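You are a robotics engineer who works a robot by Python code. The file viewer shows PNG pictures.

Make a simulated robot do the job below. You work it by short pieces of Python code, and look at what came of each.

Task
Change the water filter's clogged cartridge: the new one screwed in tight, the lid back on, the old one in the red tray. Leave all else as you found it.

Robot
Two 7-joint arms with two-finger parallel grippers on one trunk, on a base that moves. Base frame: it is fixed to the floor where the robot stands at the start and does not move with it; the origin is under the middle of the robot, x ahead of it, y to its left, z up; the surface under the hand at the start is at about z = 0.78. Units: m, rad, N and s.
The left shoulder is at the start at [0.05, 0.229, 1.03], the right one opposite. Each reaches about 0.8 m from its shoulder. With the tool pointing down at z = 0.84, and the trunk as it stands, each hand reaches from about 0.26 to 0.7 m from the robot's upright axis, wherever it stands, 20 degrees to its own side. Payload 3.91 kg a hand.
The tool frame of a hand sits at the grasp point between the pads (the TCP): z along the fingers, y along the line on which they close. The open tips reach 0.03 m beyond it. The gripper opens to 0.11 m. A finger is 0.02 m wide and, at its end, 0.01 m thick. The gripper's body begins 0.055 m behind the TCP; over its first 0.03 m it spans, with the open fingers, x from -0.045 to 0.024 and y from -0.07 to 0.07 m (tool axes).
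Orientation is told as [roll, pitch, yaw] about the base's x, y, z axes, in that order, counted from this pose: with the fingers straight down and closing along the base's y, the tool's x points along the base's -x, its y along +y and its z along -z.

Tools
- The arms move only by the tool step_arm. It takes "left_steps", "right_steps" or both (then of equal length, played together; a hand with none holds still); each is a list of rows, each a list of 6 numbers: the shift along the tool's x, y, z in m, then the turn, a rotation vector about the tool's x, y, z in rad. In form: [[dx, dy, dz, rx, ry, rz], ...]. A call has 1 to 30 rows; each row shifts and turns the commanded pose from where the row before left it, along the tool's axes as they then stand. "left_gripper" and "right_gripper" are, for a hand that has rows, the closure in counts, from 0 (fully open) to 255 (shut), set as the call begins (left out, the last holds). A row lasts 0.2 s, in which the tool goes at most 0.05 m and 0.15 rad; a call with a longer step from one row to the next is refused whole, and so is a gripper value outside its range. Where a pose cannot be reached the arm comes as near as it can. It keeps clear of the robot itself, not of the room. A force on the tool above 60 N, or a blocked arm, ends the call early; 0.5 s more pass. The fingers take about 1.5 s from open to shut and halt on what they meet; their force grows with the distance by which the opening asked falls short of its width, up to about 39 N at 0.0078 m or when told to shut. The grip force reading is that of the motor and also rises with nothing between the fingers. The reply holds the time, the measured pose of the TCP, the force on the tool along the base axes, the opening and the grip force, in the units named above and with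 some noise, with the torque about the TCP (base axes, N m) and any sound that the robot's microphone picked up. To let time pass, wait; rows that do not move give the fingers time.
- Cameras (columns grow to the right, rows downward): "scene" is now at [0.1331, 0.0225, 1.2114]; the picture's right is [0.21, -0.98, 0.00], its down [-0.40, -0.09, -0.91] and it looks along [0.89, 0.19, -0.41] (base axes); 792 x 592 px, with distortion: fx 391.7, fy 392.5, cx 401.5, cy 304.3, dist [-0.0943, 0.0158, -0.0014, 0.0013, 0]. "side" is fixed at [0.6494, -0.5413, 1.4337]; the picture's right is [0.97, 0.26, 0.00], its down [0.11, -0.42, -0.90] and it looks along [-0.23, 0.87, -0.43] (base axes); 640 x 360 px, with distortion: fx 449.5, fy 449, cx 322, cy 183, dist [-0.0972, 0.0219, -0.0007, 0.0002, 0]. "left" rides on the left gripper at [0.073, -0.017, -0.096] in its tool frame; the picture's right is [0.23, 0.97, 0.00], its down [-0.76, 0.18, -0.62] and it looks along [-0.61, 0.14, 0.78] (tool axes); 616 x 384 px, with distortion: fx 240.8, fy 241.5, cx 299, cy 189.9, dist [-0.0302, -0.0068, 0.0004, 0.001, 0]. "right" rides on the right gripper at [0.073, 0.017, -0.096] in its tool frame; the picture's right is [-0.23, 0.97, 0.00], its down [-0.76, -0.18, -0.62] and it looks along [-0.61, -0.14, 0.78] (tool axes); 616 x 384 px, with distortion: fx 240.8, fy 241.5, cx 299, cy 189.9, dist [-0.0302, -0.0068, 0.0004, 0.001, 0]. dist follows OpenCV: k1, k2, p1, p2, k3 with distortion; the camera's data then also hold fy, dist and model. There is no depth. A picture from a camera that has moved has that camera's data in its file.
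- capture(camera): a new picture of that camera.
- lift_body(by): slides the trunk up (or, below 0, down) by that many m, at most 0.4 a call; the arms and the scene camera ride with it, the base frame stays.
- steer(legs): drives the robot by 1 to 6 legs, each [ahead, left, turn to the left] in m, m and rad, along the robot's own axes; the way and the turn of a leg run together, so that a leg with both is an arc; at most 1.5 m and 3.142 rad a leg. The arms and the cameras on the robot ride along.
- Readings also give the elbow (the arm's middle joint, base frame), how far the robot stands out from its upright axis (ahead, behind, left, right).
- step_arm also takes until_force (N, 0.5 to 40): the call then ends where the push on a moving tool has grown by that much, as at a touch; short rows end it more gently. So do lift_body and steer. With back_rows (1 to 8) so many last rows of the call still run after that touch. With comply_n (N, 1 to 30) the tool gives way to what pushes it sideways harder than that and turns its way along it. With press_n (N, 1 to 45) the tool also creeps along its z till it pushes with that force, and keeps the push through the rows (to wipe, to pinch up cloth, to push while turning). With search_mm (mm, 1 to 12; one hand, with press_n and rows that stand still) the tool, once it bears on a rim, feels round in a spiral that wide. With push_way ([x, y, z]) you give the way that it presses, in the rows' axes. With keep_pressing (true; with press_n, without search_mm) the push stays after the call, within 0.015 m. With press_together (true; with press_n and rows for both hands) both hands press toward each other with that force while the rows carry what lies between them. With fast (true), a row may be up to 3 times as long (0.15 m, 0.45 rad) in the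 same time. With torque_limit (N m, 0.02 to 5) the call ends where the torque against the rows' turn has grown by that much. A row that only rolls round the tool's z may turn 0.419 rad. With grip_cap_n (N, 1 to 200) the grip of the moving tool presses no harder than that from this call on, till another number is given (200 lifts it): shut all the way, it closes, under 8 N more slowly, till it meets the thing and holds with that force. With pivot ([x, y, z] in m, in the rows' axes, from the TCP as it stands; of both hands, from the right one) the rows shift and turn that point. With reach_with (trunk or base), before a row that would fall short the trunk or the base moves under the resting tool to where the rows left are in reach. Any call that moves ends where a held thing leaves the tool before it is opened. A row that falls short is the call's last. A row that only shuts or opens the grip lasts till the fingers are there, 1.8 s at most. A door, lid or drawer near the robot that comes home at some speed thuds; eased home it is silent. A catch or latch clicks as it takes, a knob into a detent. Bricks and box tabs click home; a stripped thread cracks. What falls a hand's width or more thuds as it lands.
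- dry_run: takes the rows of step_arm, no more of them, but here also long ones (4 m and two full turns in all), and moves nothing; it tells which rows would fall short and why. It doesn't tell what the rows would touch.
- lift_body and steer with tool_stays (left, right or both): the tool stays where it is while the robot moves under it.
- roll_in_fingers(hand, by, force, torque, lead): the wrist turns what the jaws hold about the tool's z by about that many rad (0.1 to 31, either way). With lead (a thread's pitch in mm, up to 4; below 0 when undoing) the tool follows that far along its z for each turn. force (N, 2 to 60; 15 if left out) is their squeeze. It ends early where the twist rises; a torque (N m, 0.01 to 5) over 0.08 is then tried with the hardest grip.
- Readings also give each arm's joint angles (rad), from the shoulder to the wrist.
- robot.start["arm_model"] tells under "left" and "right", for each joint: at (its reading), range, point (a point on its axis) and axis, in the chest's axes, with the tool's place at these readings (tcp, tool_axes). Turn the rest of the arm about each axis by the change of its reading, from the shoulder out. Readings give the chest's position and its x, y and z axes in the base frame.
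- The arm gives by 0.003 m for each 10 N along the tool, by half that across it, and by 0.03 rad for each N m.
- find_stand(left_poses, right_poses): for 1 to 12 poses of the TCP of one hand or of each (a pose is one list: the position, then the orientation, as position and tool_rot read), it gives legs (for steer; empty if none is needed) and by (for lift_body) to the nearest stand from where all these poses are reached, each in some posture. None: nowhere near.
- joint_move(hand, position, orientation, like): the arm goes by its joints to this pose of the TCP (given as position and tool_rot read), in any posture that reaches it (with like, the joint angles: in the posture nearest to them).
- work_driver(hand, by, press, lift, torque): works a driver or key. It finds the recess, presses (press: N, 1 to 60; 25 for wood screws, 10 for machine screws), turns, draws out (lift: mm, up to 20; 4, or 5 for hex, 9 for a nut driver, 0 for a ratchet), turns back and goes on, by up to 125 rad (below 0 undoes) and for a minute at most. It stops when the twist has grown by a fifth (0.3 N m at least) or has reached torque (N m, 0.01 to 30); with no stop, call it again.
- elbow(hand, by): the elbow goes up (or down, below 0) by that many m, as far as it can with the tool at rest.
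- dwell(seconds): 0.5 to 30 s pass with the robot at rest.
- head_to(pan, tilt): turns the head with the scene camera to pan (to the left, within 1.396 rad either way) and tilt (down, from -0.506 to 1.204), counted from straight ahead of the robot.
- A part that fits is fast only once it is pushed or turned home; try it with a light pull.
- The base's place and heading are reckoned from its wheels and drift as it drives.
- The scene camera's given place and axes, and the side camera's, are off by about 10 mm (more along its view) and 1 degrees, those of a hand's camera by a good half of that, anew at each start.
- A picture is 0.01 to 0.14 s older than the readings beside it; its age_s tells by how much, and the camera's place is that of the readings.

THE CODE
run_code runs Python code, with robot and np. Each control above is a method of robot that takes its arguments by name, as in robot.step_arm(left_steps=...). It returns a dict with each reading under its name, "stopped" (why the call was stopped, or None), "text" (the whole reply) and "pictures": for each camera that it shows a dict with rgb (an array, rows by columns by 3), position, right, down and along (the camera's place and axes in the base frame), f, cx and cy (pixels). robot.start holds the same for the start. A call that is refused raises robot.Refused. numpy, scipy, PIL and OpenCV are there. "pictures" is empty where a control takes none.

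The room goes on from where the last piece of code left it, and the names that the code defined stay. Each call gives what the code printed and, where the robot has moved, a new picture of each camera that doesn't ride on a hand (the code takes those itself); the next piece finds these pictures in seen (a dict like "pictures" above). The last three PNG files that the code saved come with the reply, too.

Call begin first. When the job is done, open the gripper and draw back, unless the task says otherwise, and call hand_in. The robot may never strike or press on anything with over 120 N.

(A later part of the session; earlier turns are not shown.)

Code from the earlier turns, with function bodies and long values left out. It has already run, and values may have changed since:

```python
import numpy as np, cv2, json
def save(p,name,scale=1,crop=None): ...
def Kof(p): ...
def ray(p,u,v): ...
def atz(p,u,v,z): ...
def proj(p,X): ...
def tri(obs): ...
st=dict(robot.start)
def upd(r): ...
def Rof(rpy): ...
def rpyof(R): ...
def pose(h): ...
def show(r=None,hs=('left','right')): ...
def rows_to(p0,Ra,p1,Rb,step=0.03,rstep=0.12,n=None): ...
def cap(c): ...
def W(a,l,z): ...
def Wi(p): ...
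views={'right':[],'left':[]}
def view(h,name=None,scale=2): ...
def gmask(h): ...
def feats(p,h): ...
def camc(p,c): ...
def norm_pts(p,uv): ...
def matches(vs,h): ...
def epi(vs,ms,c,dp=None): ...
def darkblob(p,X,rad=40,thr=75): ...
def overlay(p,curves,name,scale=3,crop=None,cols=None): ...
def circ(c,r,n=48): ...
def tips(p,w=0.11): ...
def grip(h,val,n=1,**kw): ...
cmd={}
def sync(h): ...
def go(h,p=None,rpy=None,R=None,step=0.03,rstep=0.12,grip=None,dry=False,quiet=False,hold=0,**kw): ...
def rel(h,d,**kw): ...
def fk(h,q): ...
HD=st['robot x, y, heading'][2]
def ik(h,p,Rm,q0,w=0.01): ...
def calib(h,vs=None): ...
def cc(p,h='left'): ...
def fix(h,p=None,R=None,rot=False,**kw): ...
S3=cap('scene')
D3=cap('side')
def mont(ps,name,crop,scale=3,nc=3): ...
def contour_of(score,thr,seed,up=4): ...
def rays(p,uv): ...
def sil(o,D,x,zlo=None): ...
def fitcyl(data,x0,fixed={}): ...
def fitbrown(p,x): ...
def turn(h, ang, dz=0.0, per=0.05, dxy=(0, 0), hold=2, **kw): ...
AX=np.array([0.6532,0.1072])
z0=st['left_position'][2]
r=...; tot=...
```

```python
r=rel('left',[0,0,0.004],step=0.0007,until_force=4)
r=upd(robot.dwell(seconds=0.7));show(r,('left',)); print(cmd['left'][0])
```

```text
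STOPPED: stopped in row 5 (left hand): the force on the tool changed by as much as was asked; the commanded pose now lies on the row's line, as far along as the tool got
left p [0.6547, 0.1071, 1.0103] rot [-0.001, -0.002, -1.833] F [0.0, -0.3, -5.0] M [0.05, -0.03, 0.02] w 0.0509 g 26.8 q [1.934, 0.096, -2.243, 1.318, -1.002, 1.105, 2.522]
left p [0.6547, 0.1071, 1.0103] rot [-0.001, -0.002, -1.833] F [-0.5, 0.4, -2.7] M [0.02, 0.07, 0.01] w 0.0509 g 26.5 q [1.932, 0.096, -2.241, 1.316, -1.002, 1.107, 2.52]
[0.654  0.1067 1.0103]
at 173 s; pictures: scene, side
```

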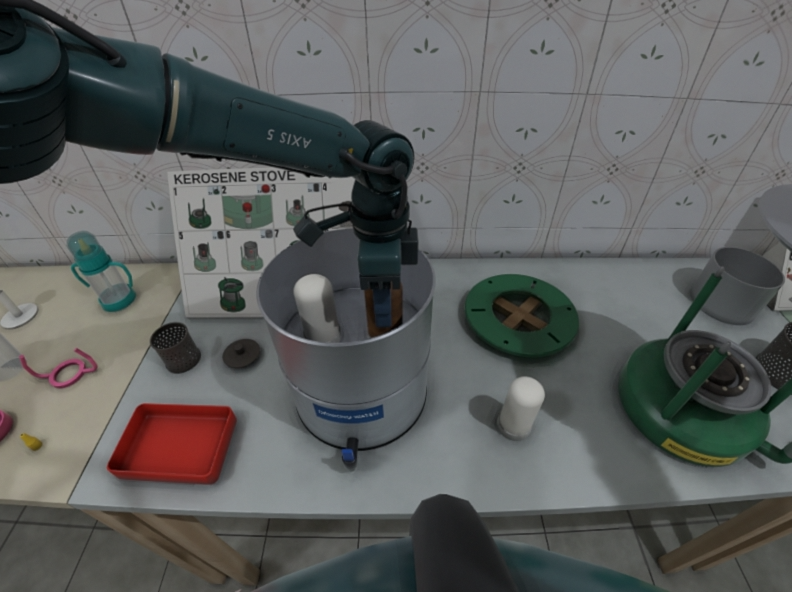

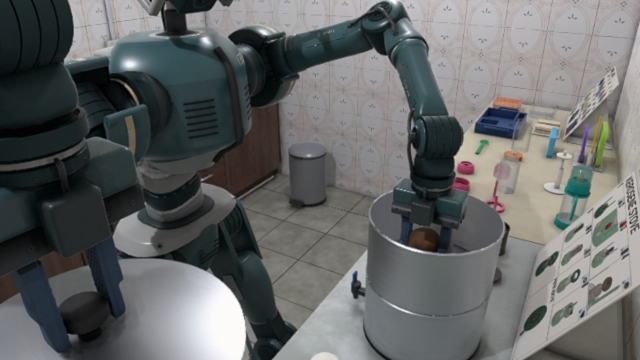

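```python
AX=np.array([0.6536,0.1068])
def rewind(ang,z,cap_n=30):
    grip('left',108,2)
    fix('left',[*AX,z],quiet=True)
    for i in range(2):
        r=turn('left',ang/2,per=0.14,hold=1,until_force=5)
        if r['stopped']: return False
    fix('left',[*AX,z],quiet=True)
    grip('left',255,1,grip_cap_n=cap_n)
    r=upd(robot.dwell(seconds=0.5));show(r,('left',)); return True
def undo(n,pull=5.0):
    global tot
    z0=st['left_position'][2]
    for i in range(n):
        F=np.array(st['left_force'])
        dz=0.00015+np.clip((F[2]+pull)*0.00025,-0.0005,0.001)
        r=turn('left',0.47,dz=dz,per=0.1,dxy=np.clip(F[:2]*0.0001,-0.0005,0.0005),hold=3,torque_limit=0.6); tot+=0.47
        if r['stopped'] or np.linalg.norm(st['left_force'])>15: break
        if st['left_position'][2]-z0>0.004: break
    print(tot)
if rewind(-4.75,1.012): undo(10)
p=view('left','a.png')
```

```text
left p [0.6539, 0.1061, 1.012] rot [-0.001, -0.002, -1.833] F [0.2, 0.6, -0.6] M [0.01, -0.02, 0.0] w 0.0631 g 0.0 q [1.934, 0.096, -2.241, 1.314, -1.0, 1.108, 2.52]
p [0.6532, 0.1069, 1.0123] rot [-0.001, 0.002, 2.079] F [0.1, -2.1, -0.9] M [0.02, -0.01, -0.02] w 0.0631 q7 0.234 []
p [0.6516, 0.109, 1.0138] rot [-0.003, 0.0, -0.295] F [0.1, -0.6, 0.1] M [0.0, -0.01, 0.01] w 0.0631 q7 -2.114 []
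left p [0.6552, 0.1051, 1.0102] rot [0.002, 0.0, -0.292] F [-0.1, 3.2, 0.1] M [-0.08, 0.01, -0.02] w 0.051 g 26.5 q [1.677, 0.213, -1.833, 1.302, -1.403, 1.372, -2.119]
left p [0.6552, 0.1051, 1.0102] rot [0.002, 0.0, -0.292] F [0.4, 3.6, 0.5] M [-0.06, -0.02, 0.01] w 0.0509 g 26.7 q [1.677, 0.213, -1.833, 1.302, -1.403, 1.372, -2.119]
p [0.6551, 0.1066, 1.0102] rot [0.002, 0.0, 0.178] F [0.6, 3.7, 0.5] M [0.02, 0.02, -0.08] w 0.0509 q7 -1.651 []
p [0.655, 0.1075, 1.0112] rot [0.002, 0.0, 0.649] F [0.6, 2.7, -1.6] M [-0.12, -0.06, -0.06] w 0.0509 q7 -1.187 []
p [0.6546, 0.1081, 1.0107] rot [0.002, 0.0, 1.115] F [-1.7, 4.8, -2.1] M [-0.08, -0.04, 0.02] w 0.0509 q7 -0.723 []
p [0.6545, 0.1071, 1.0117] rot [0.003, -0.001, 1.585] F [-4.8, 1.4, -3.8] M [0.02, -0.18, 0.0] w 0.0509 q7 -0.255 []
p [0.6533, 0.1071, 1.0112] rot [0.003, 0.0, 2.056] F [-3.6, -0.5, -5.1] M [-0.05, -0.11, -0.01] w 0.0509 q7 0.213 []
p [0.6521, 0.1059, 1.0102] rot [0.002, 0.0, 2.524] F [-5.5, 1.1, -4.7] M [-0.06, -0.15, -0.02] w 0.0509 q7 0.677 []
p [0.6525, 0.105, 1.0116] rot [0.004, -0.001, 2.999] F [-1.6, -2.6, -7.2] M [-0.22, -0.04, -0.02] w 0.0509 q7 1.134 []
p [0.6526, 0.1044, 1.0127] rot [0.006, -0.003, -2.817] F [-1.1, -3.3, -3.6] M [-0.02, 0.01, -0.02] w 0.0509 q7 1.587 []
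p [0.6526, 0.1045, 1.0128] rot [0.004, -0.005, -2.343] F [0.0, -2.6, -5.9] M [-0.06, 0.01, -0.05] w 0.0509 q7 2.047 []
p [0.6523, 0.1044, 1.0127] rot [0.0, -0.004, -1.87] F [-0.8, -2.1, -7.2] M [-0.08, -0.04, -0.01] w 0.0509 q7 2.489 []
15.050000000000008
at 202 s; pictures: scene, side, a.png
```

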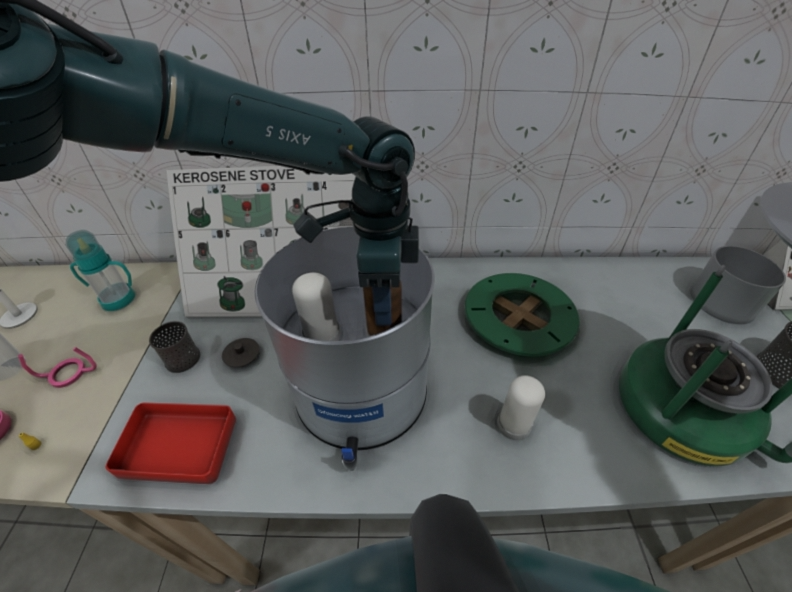

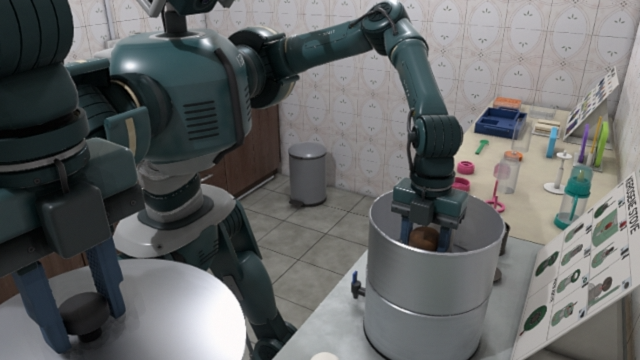

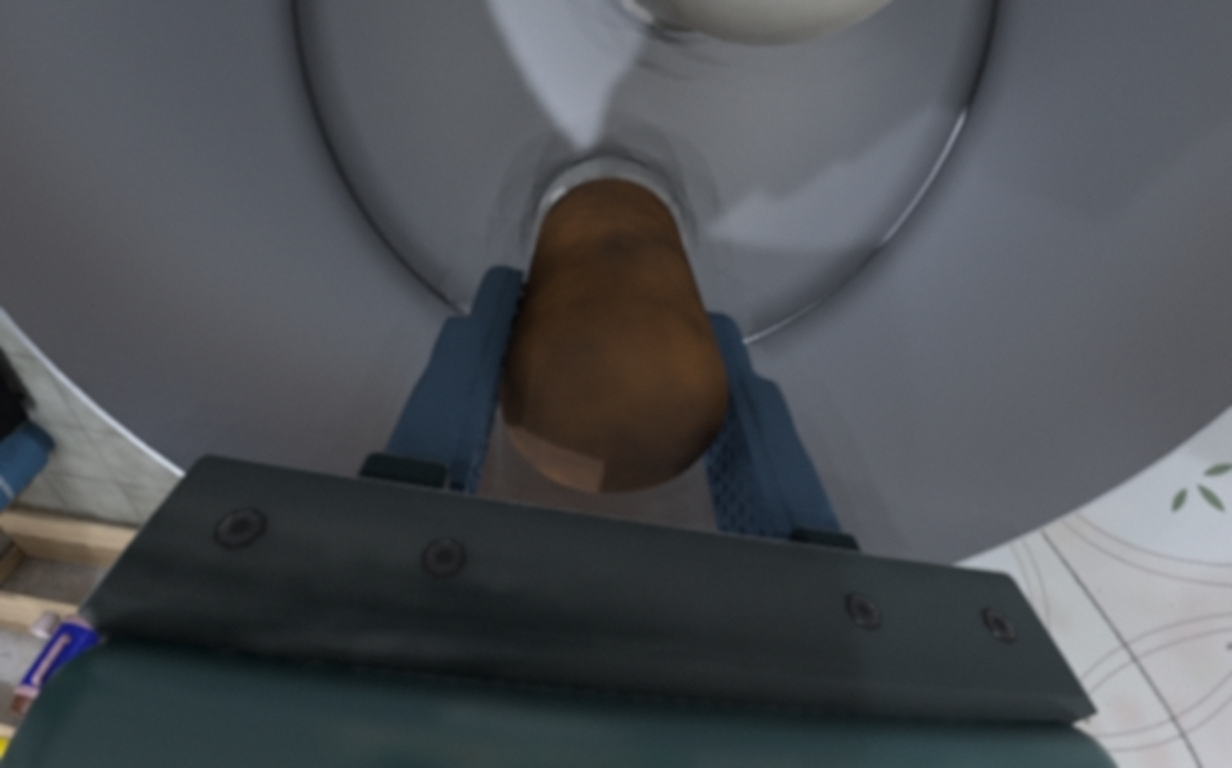

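```python
def meanpos(h,n=4):
    P=[]
    for i in range(n):
        upd(robot.dwell(seconds=0.5)); P.append(st[h+'_position'])
    return np.mean(P,0),np.std(P,0)
def settle(h,target,n=3,it=2,tol=0.0006):
    target=np.array(target,float)
    for k in range(it):
        m,s=meanpos(h,n); e=target-m
        if np.linalg.norm(e)<tol: break
        rel(h,e*0.8,quiet=True)
    print('settled',st[h+'_position'],'err',e)
AX=np.array([0.6534,0.1067])
rel('left',[0,0,-0.0012],quiet=True)
grip('left',108,2)
go('left',[*AX,1.013],quiet=True)
for i in range(2): r=turn('left',-4.7/2,per=0.14,hold=1,until_force=5)
settle('left',[*AX,1.013])
Dx=cap('side');Sx=cap('scene');mont([D3,Dx],'b.png',(390,190,480,270),8,2);mont([S3,Sx],'c.png',(285,260,425,350),6,2)
p=view('left','a.png')
```

```text
left p [0.6527, 0.1039, 1.0122] rot [0.0, 0.001, -1.868] F [1.0, -0.4, -0.4] M [-0.01, 0.0, -0.02] w 0.0629 g 0.0 q [1.934, 0.094, -2.234, 1.312, -1.005, 1.114, 2.487]
p [0.6558, 0.1063, 1.0107] rot [0.0, 0.0, 2.06] F [-0.4, -0.3, 0.0] M [0.02, -0.02, 0.0] w 0.0629 q7 0.204 []
p [0.6533, 0.1059, 1.0093] rot [-0.004, 0.0, -0.294] F [0.0, 0.6, -0.6] M [0.02, 0.0, -0.03] w 0.0629 q7 -2.115 []
settled [0.6529, 0.1061, 1.0145] err [-0.0016  0.0007 -0.0001]
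at 217 s; pictures: scene, side, b.png, c.png, a.png
```

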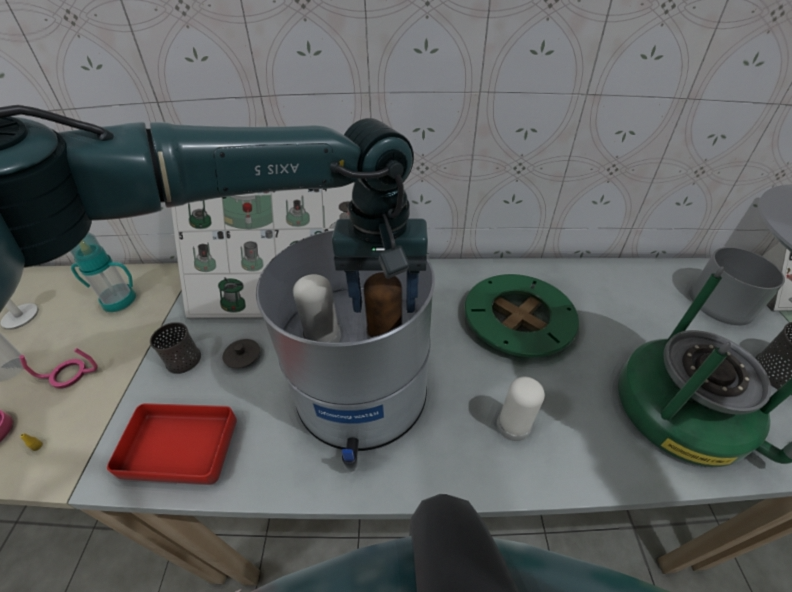

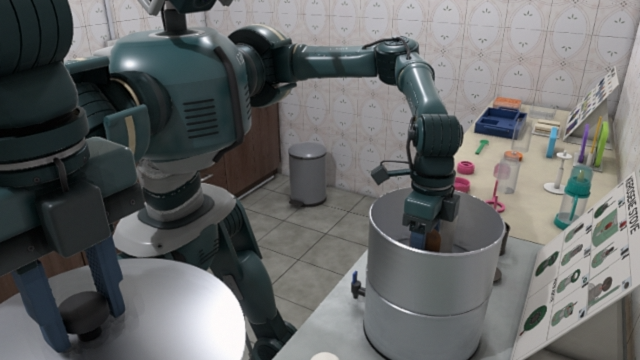

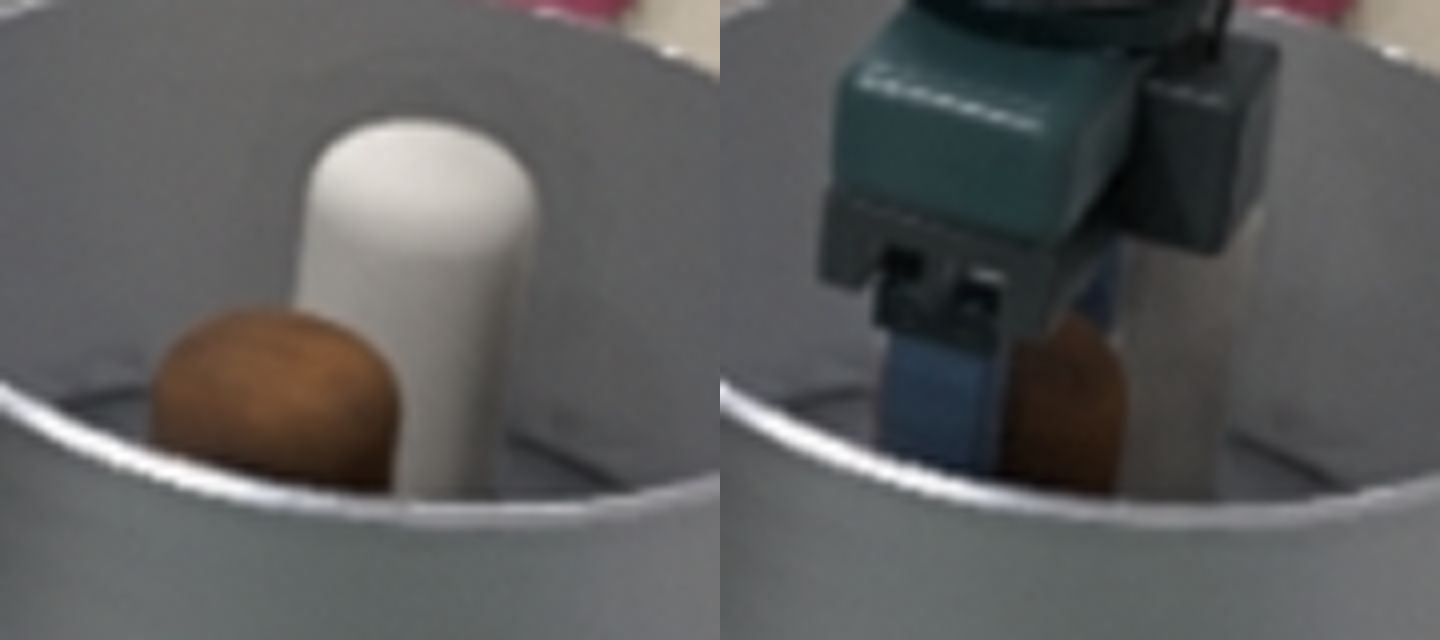

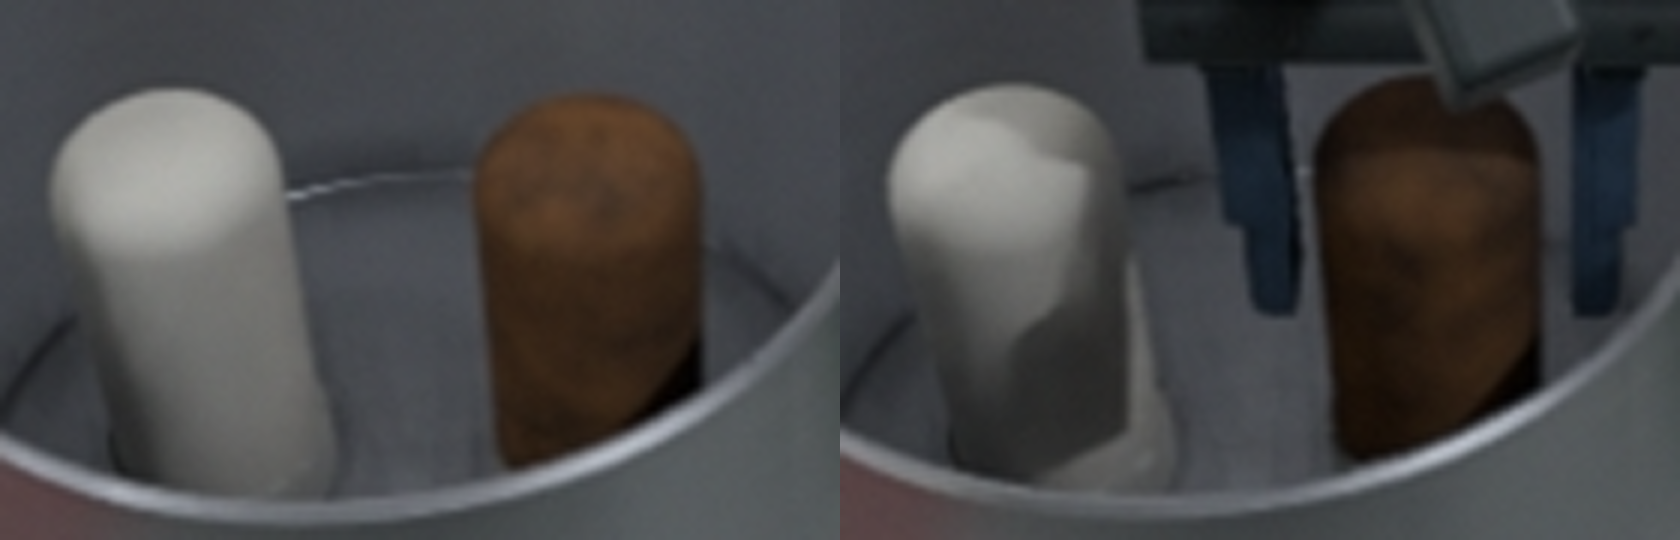

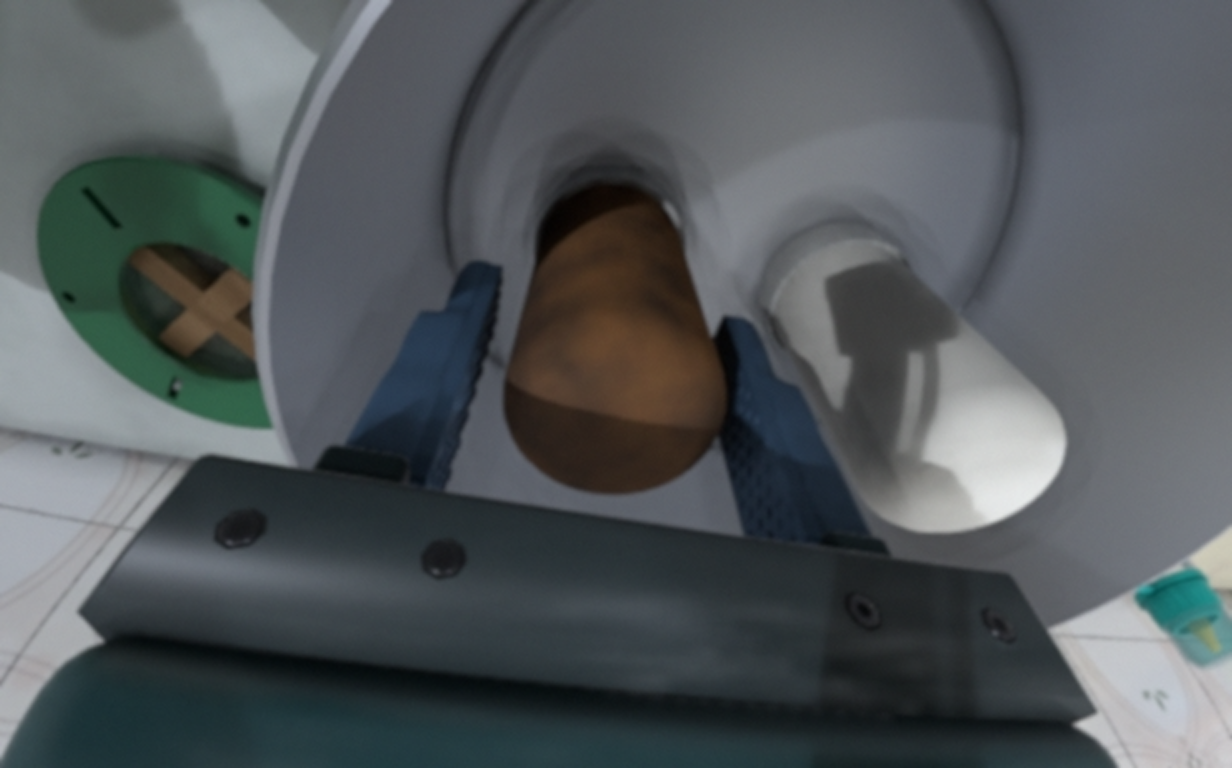

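```python
grip('left',255,1,grip_cap_n=30)
r=upd(robot.dwell(seconds=0.5));show(r,('left',))
undo(10)
p=view('left','a.png')
```

```text
left p [0.6532, 0.1078, 1.0125] rot [-0.002, 0.001, -0.291] F [-0.3, 0.7, 0.3] M [0.0, 0.02, -0.01] w 0.051 g 26.8 q [1.681, 0.225, -1.822, 1.319, -1.408, 1.377, -2.108]
left p [0.6532, 0.1078, 1.0125] rot [-0.002, 0.001, -0.291] F [-1.0, 0.5, -0.5] M [0.02, 0.0, 0.0] w 0.051 g 26.5 q [1.681, 0.225, -1.822, 1.319, -1.408, 1.377, -2.108]
p [0.6532, 0.1075, 1.0126] rot [-0.004, 0.0, 0.179] F [-1.2, -0.1, -4.0] M [-0.03, -0.05, -0.04] w 0.051 q7 -1.648 []
p [0.6532, 0.1078, 1.0132] rot [-0.001, 0.0, 0.65] F [-1.2, 1.1, -5.8] M [0.02, -0.04, 0.0] w 0.051 q7 -1.176 []
p [0.6534, 0.1076, 1.0133] rot [-0.001, 0.0, 1.123] F [-1.8, 1.5, -3.8] M [-0.02, -0.04, 0.0] w 0.051 q7 -0.71 []
p [0.6535, 0.107, 1.013] rot [0.0, -0.001, 1.594] F [1.7, -1.8, -4.3] M [-0.05, -0.02, 0.01] w 0.051 q7 -0.244 []
p [0.6533, 0.1072, 1.0132] rot [-0.004, 0.0, 2.062] F [1.2, 0.3, -6.8] M [-0.05, 0.07, -0.04] w 0.051 q7 0.222 []
p [0.6535, 0.1074, 1.0133] rot [-0.003, 0.001, 2.533] F [1.9, 0.4, -4.6] M [0.01, -0.1, 0.05] w 0.051 q7 0.675 []
p [0.653, 0.1076, 1.013] rot [-0.002, 0.0, 3.006] F [0.4, 2.7, -2.6] M [-0.03, -0.07, -0.04] w 0.051 q7 1.133 []
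p [0.6528, 0.1079, 1.0132] rot [0.0, 0.001, -2.812] F [1.6, 0.6, -6.8] M [0.01, -0.16, -0.01] w 0.051 q7 1.588 []
p [0.6555, 0.1064, 1.0155] rot [-0.003, 0.0, -2.34] F [0.3, 0.9, -2.8] M [0.03, 0.01, -0.04] w 0.051 q7 2.04 []
p [0.6543, 0.1074, 1.0163] rot [0.005, 0.003, -1.867] F [-0.7, 1.0, -3.3] M [-0.01, -0.02, 0.0] w 0.051 q7 2.494 []
19.75
at 236 s; pictures: scene, side, a.png
```

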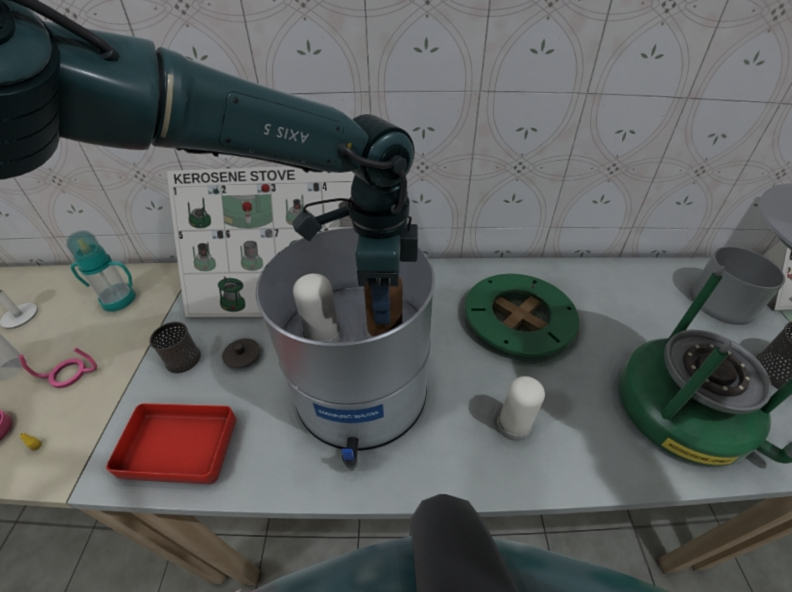

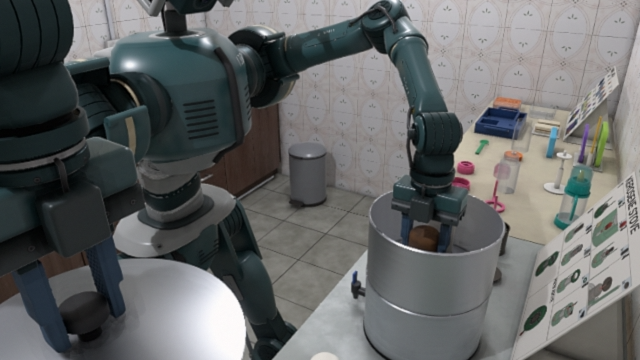

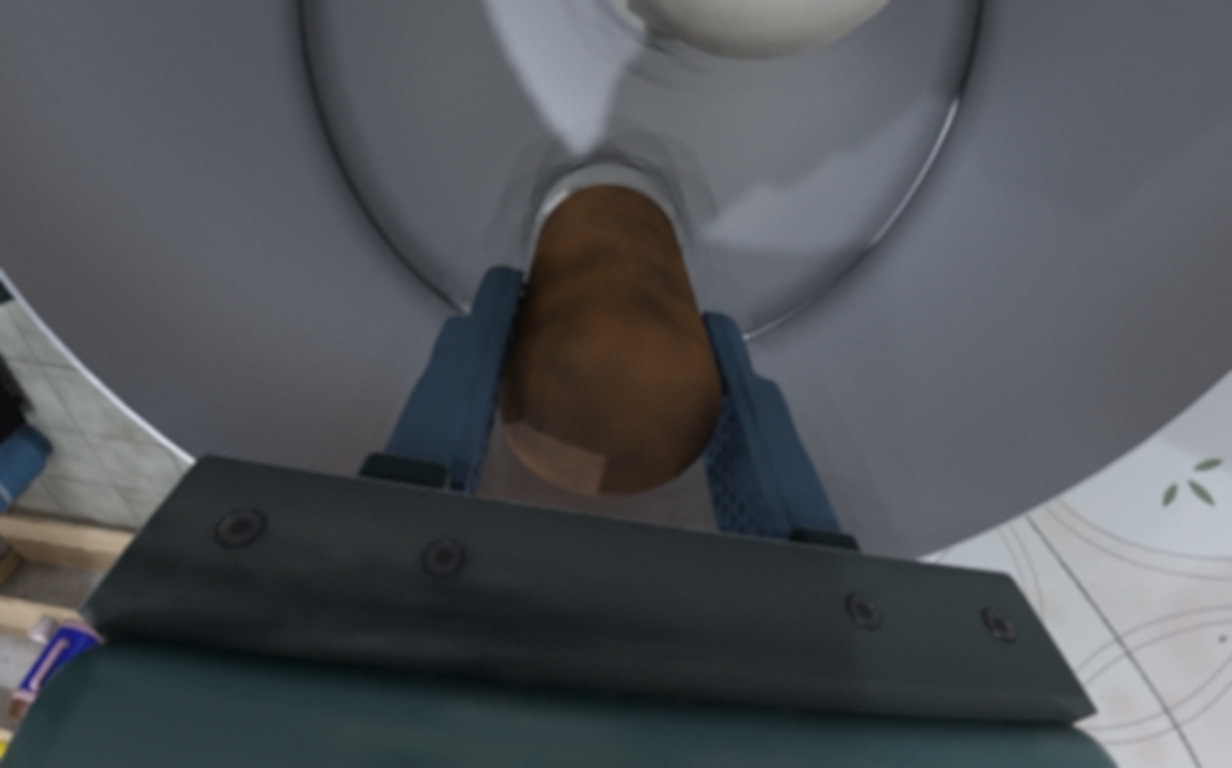

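```python
r=rel('left',[0,0,0.02],step=0.002,until_force=4)
r=upd(robot.dwell(seconds=0.7));show(r,('left',))
if st['left_position'][2]>1.03:
    turn('left',-2.3,per=0.14,dz=0.02,hold=0,until_force=5)
    turn('left',-2.35,per=0.14,dz=0.02,until_force=5)
    p=view('left','a.png'); POLD=p
```

```text
left p [0.6543, 0.1059, 1.0365] rot [0.005, 0.003, -1.867] F [0.5, 0.0, -2.5] M [0.0, -0.02, -0.03] w 0.051 g 26.5 q [1.974, 0.112, -2.21, 1.328, -0.995, 1.152, 2.487]
left p [0.6542, 0.1059, 1.0363] rot [0.005, 0.003, -1.867] F [-0.4, -0.1, -2.6] M [-0.01, -0.02, 0.0] w 0.051 g 27.1 q [1.974, 0.112, -2.21, 1.328, -0.997, 1.152, 2.487]
p [0.6546, 0.1074, 1.0558] rot [-0.001, 0.0, 2.118] F [-0.5, 0.1, -2.4] M [0.01, 0.01, 0.01] w 0.051 q7 0.258 []
p [0.6534, 0.1079, 1.0773] rot [0.0, 0.0, -0.237] F [-0.1, -0.5, -3.4] M [0.01, -0.02, -0.03] w 0.051 q7 -2.061 []
at 248 s; pictures: scene, side, a.png
```

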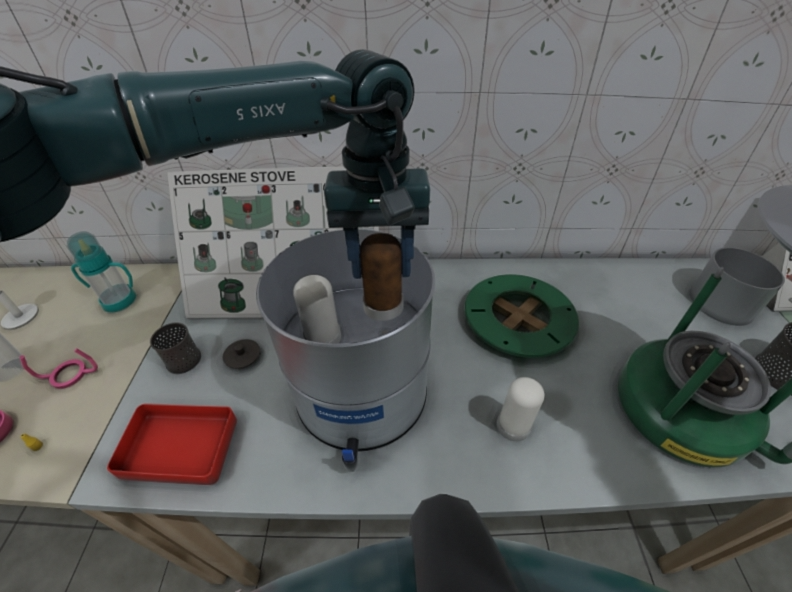

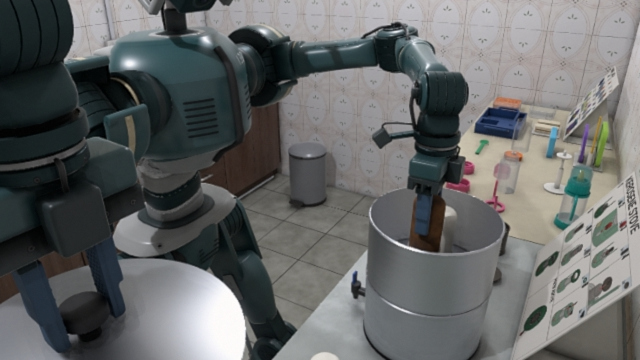

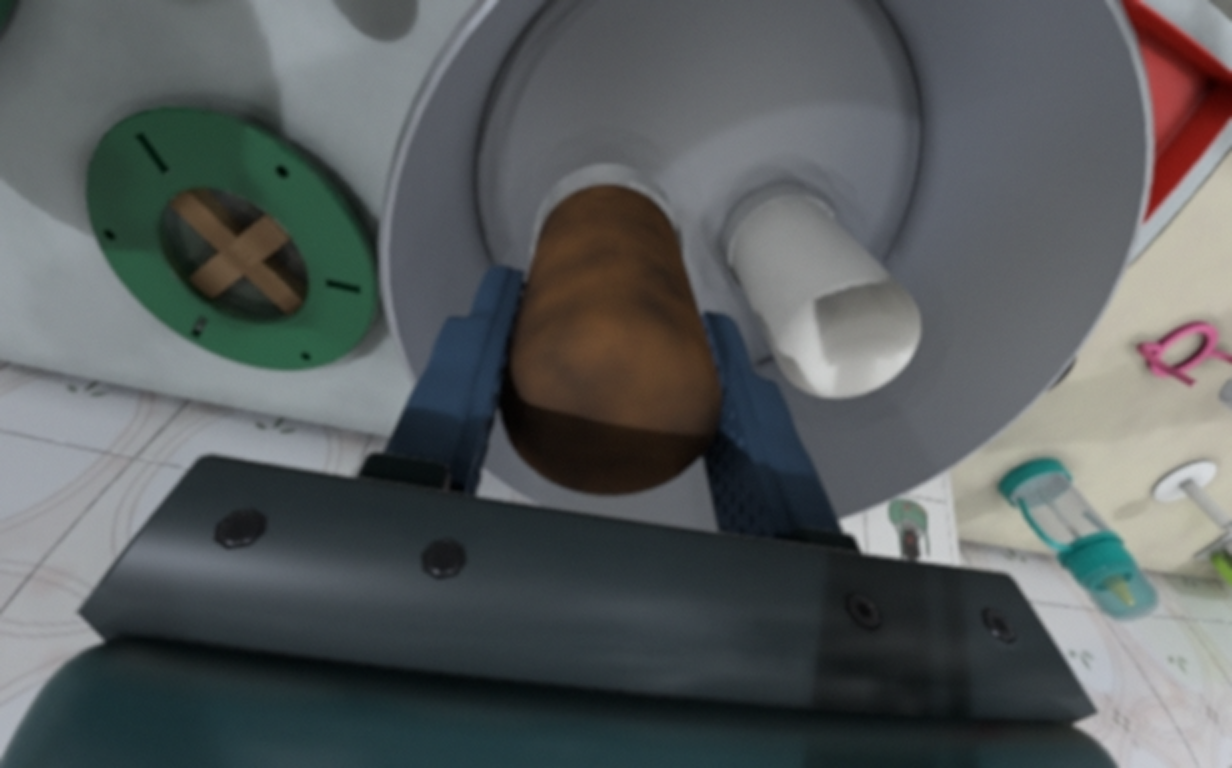

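```python
go('left',[*AX,1.21],step=0.015)
Dx=cap('side');Sx=cap('scene');save(Dx,'b.png',6,(380,90,500,220));save(Sx,'c.png',6,(320,120,440,260))
v0,v1=cc(views['left'][0]),cc(views['left'][1])
T=[tri([(v0,a[0]/2,a[1]/2),(v1,b[0]/2,b[1]/2)]) for a,b in [((654,45),(703,122)),((616,184),(643,294)),((446,138),(410,238))]]
for t in T: print(t,Wi(t[0]))
zt=np.mean([t[0][2] for t in T])
cs=[atz(v1,u/2,v/2,zt) for u,v in [(420,37),(706,120),(645,296),(407,238)]]
TR=np.mean(cs,0);print(cs,TR,Wi(TR))
print('table pt',tri([(v0,742/2,18/2),(v1,821/2,76/2)]))
```

```text
left p [0.6545, 0.104, 1.2092] rot [0.0, 0.0, -0.237] F [0.4, -1.0, -2.6] M [0.0, -0.01, -0.02] w 0.051 g 27.0 q [1.957, 0.168, -1.627, 1.129, -1.23, 1.74, -2.143]
(array([0.5963, 0.5553, 0.8236]), [0.00017909603962076178, 0.00017909603962051402]) [0.3478 0.4476 0.8236]
(array([0.7072, 0.5263, 0.8175]), [0.00047342725259497223, 0.00047342725259537697]) [0.4624 0.4473 0.8175]
(array([0.6645, 0.3705, 0.8138]), [3.598427591069653e-06, 3.5984275910293513e-06]) [0.4601 0.2858 0.8138]
[array([0.5539, 0.4049, 0.8183]), array([0.5964, 0.5577, 0.8183]), array([0.7082, 0.5281, 0.8183]), array([0.6626, 0.3705, 0.8183])] [0.6303 0.4653 0.8183] [0.4032 0.369  0.8183]
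table pt (array([0.5801, 0.6352, 0.773 ]), [9.016081597134858e-06, 9.01608159713449e-06])
at 250 s; pictures: scene, side, b.png, c.png
```

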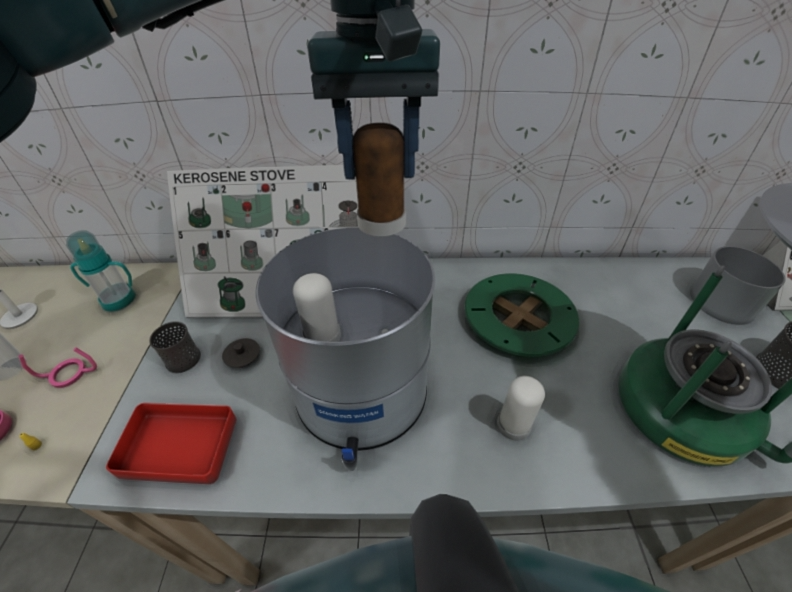

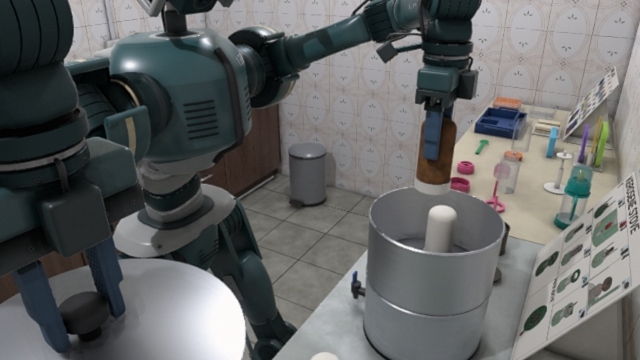

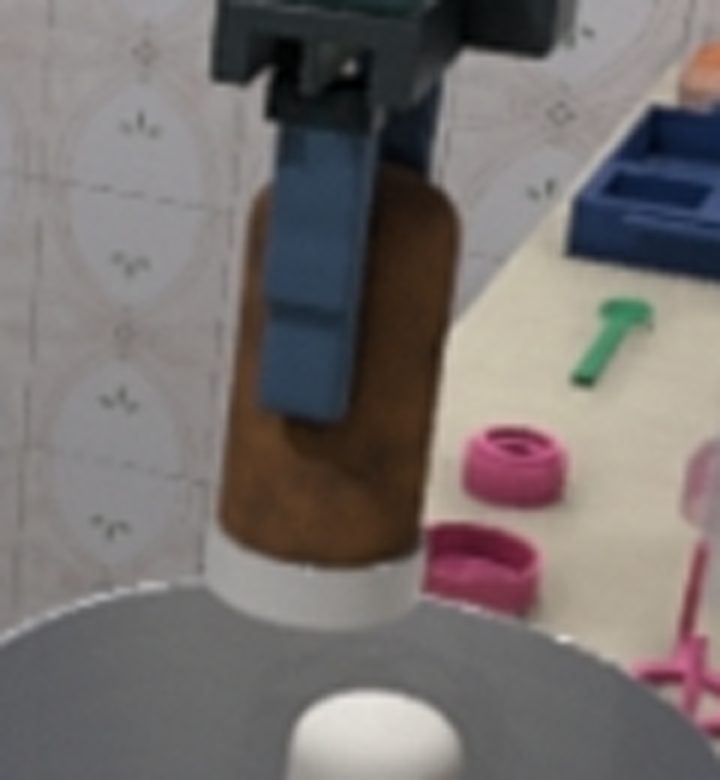

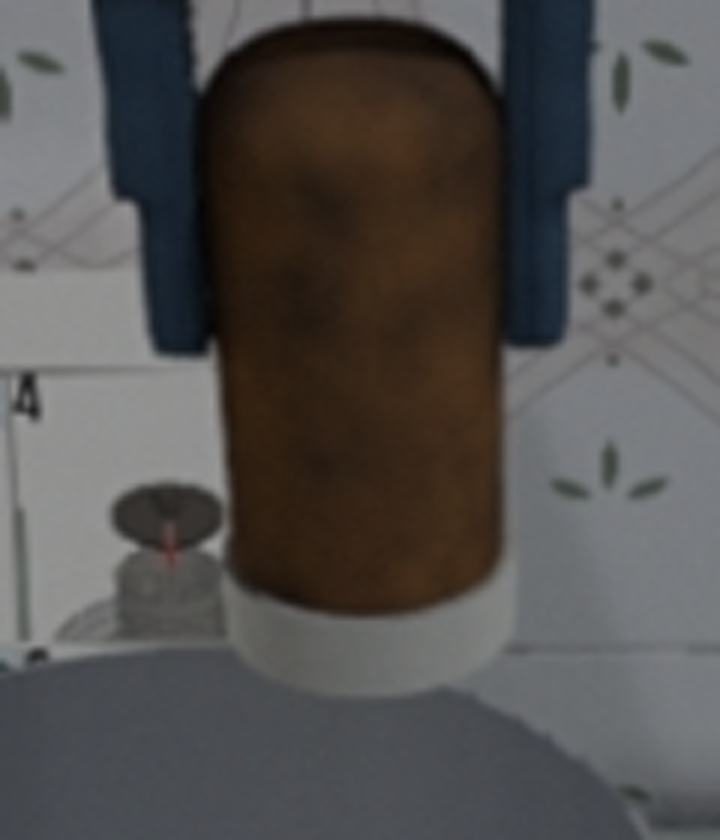

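```python
go('left',[TR[0],TR[1],1.21],[0,0,HD+0.1],step=0.025)
go('left',[TR[0],TR[1],0.94],dry=True)
go('left',[TR[0],TR[1],0.94],step=0.025)
p=view('left','a.png')
```

```text
left p [0.6244, 0.4626, 1.207] rot [0.002, -0.003, -0.138] F [0.1, -0.1, -1.7] M [0.0, 0.01, -0.02] w 0.051 g 26.3 q [2.077, 1.222, -1.628, 1.805, -1.3, 1.932, -2.398]
every row is in reach
left p [0.6269, 0.4623, 0.939] rot [0.004, -0.003, -0.138] F [0.3, 0.5, -3.2] M [-0.01, -0.01, -0.03] w 0.051 g 26.5 q [1.573, 1.279, -1.895, 1.901, -1.684, 1.264, -2.386]
at 257 s; pictures: scene, side, a.png
```

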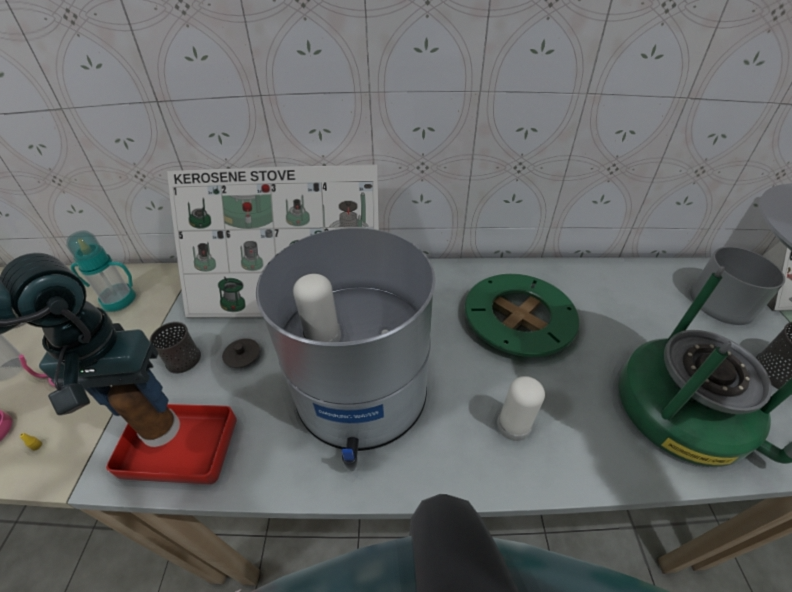

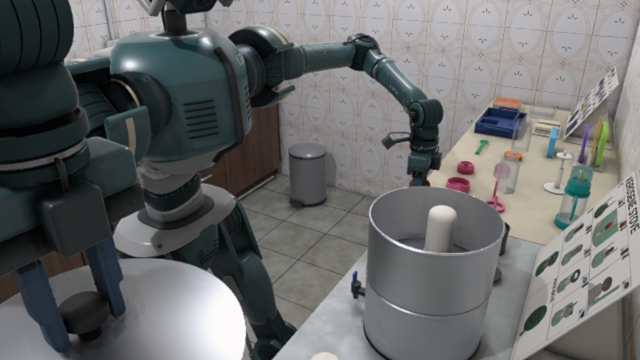

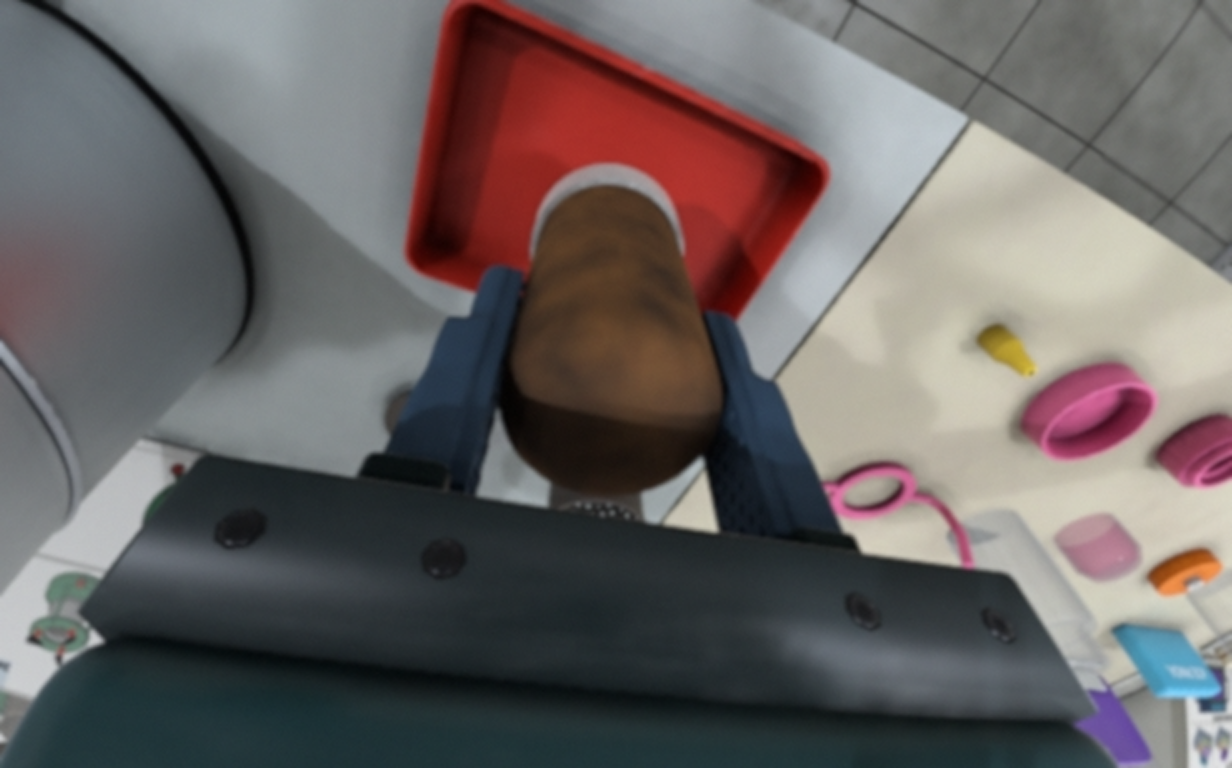

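```python
r=rel('left',[0.002,0.002,-0.04],step=0.005,until_force=4,quiet=True)
if not r['stopped']: r=rel('left',[0,0,-0.04],step=0.002,until_force=4)
r=upd(robot.dwell(seconds=0.7));show(r,('left',))
ZTRAY=st['left_position'][2]
```

```text
STOPPED: stopped in row 15 (left hand): the force on the tool changed by as much as was asked; the commanded pose now lies on the row's line, as far along as the tool got
left p [0.6271, 0.4659, 0.874] rot [0.004, -0.003, -0.138] F [-0.5, -0.5, -1.7] M [0.01, -0.01, -0.02] w 0.051 g 26.7 q [1.407, 1.204, -1.927, 1.789, -1.759, 1.089, -2.382]
left p [0.6272, 0.4658, 0.874] rot [0.004, -0.003, -0.138] F [-0.9, 0.1, -2.9] M [0.02, 0.03, 0.0] w 0.051 g 26.8 q [1.407, 1.204, -1.927, 1.789, -1.759, 1.089, -2.382]
at 263 s; pictures: scene, side
```

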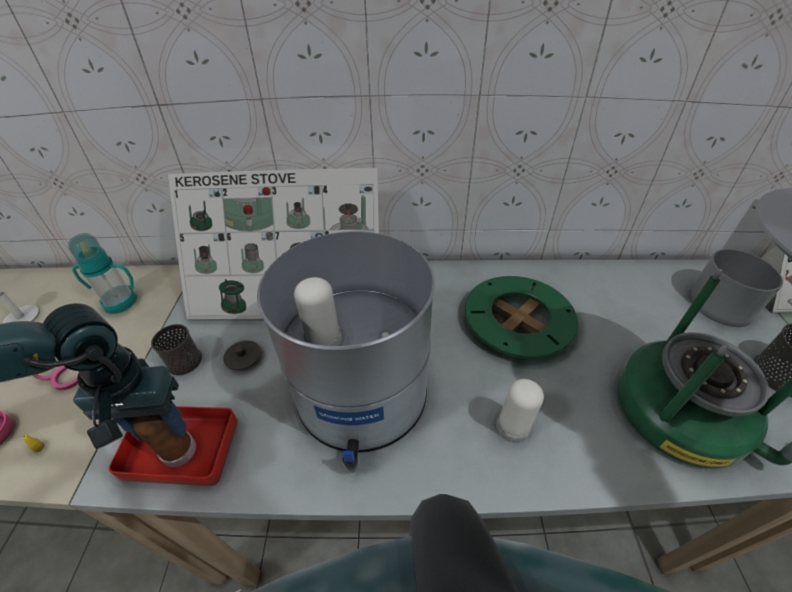

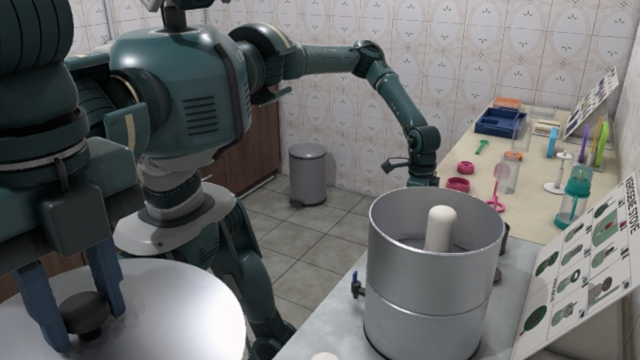

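```python
for i in range(4):
    rel('left',[0,0,-0.0008],hold=3)
    if st['left_force'][2]>-0.7: break
if st['left_force'][2]>-0.7:
    grip('left',90,2)
    rel('left',[0,0,0.09],step=0.015)
    rel('left',[0,0,0.04],grip=0)
    p=view('left','a.png')
```

```text
left p [0.6267, 0.4659, 0.8738] rot [0.001, -0.007, -0.137] F [0.7, -0.6, -0.3] M [-0.03, -0.06, 0.02] w 0.051 g 26.8 q [1.407, 1.208, -1.927, 1.792, -1.765, 1.086, -2.379]
left p [0.6268, 0.4658, 0.8738] rot [0.0, -0.004, -0.136] F [1.2, 0.4, -0.1] M [-0.02, 0.03, -0.02] w 0.0709 g 0.1 q [1.405, 1.204, -1.927, 1.787, -1.759, 1.087, -2.382]
left p [0.6277, 0.4661, 0.9636] rot [0.0, -0.004, -0.136] F [-0.1, -0.4, 0.0] M [0.01, 0.0, 0.0] w 0.0709 g 0.1 q [1.553, 1.302, -1.812, 1.909, -1.667, 1.326, -2.402]
left p [0.6274, 0.4662, 1.0028] rot [0.0, -0.004, -0.136] F [0.3, -1.1, -0.3] M [0.03, -0.02, 0.02] w 0.1099 g 0.1 q [1.614, 1.326, -1.754, 1.939, -1.614, 1.435, -2.407]
at 268 s; pictures: scene, side, a.png
```

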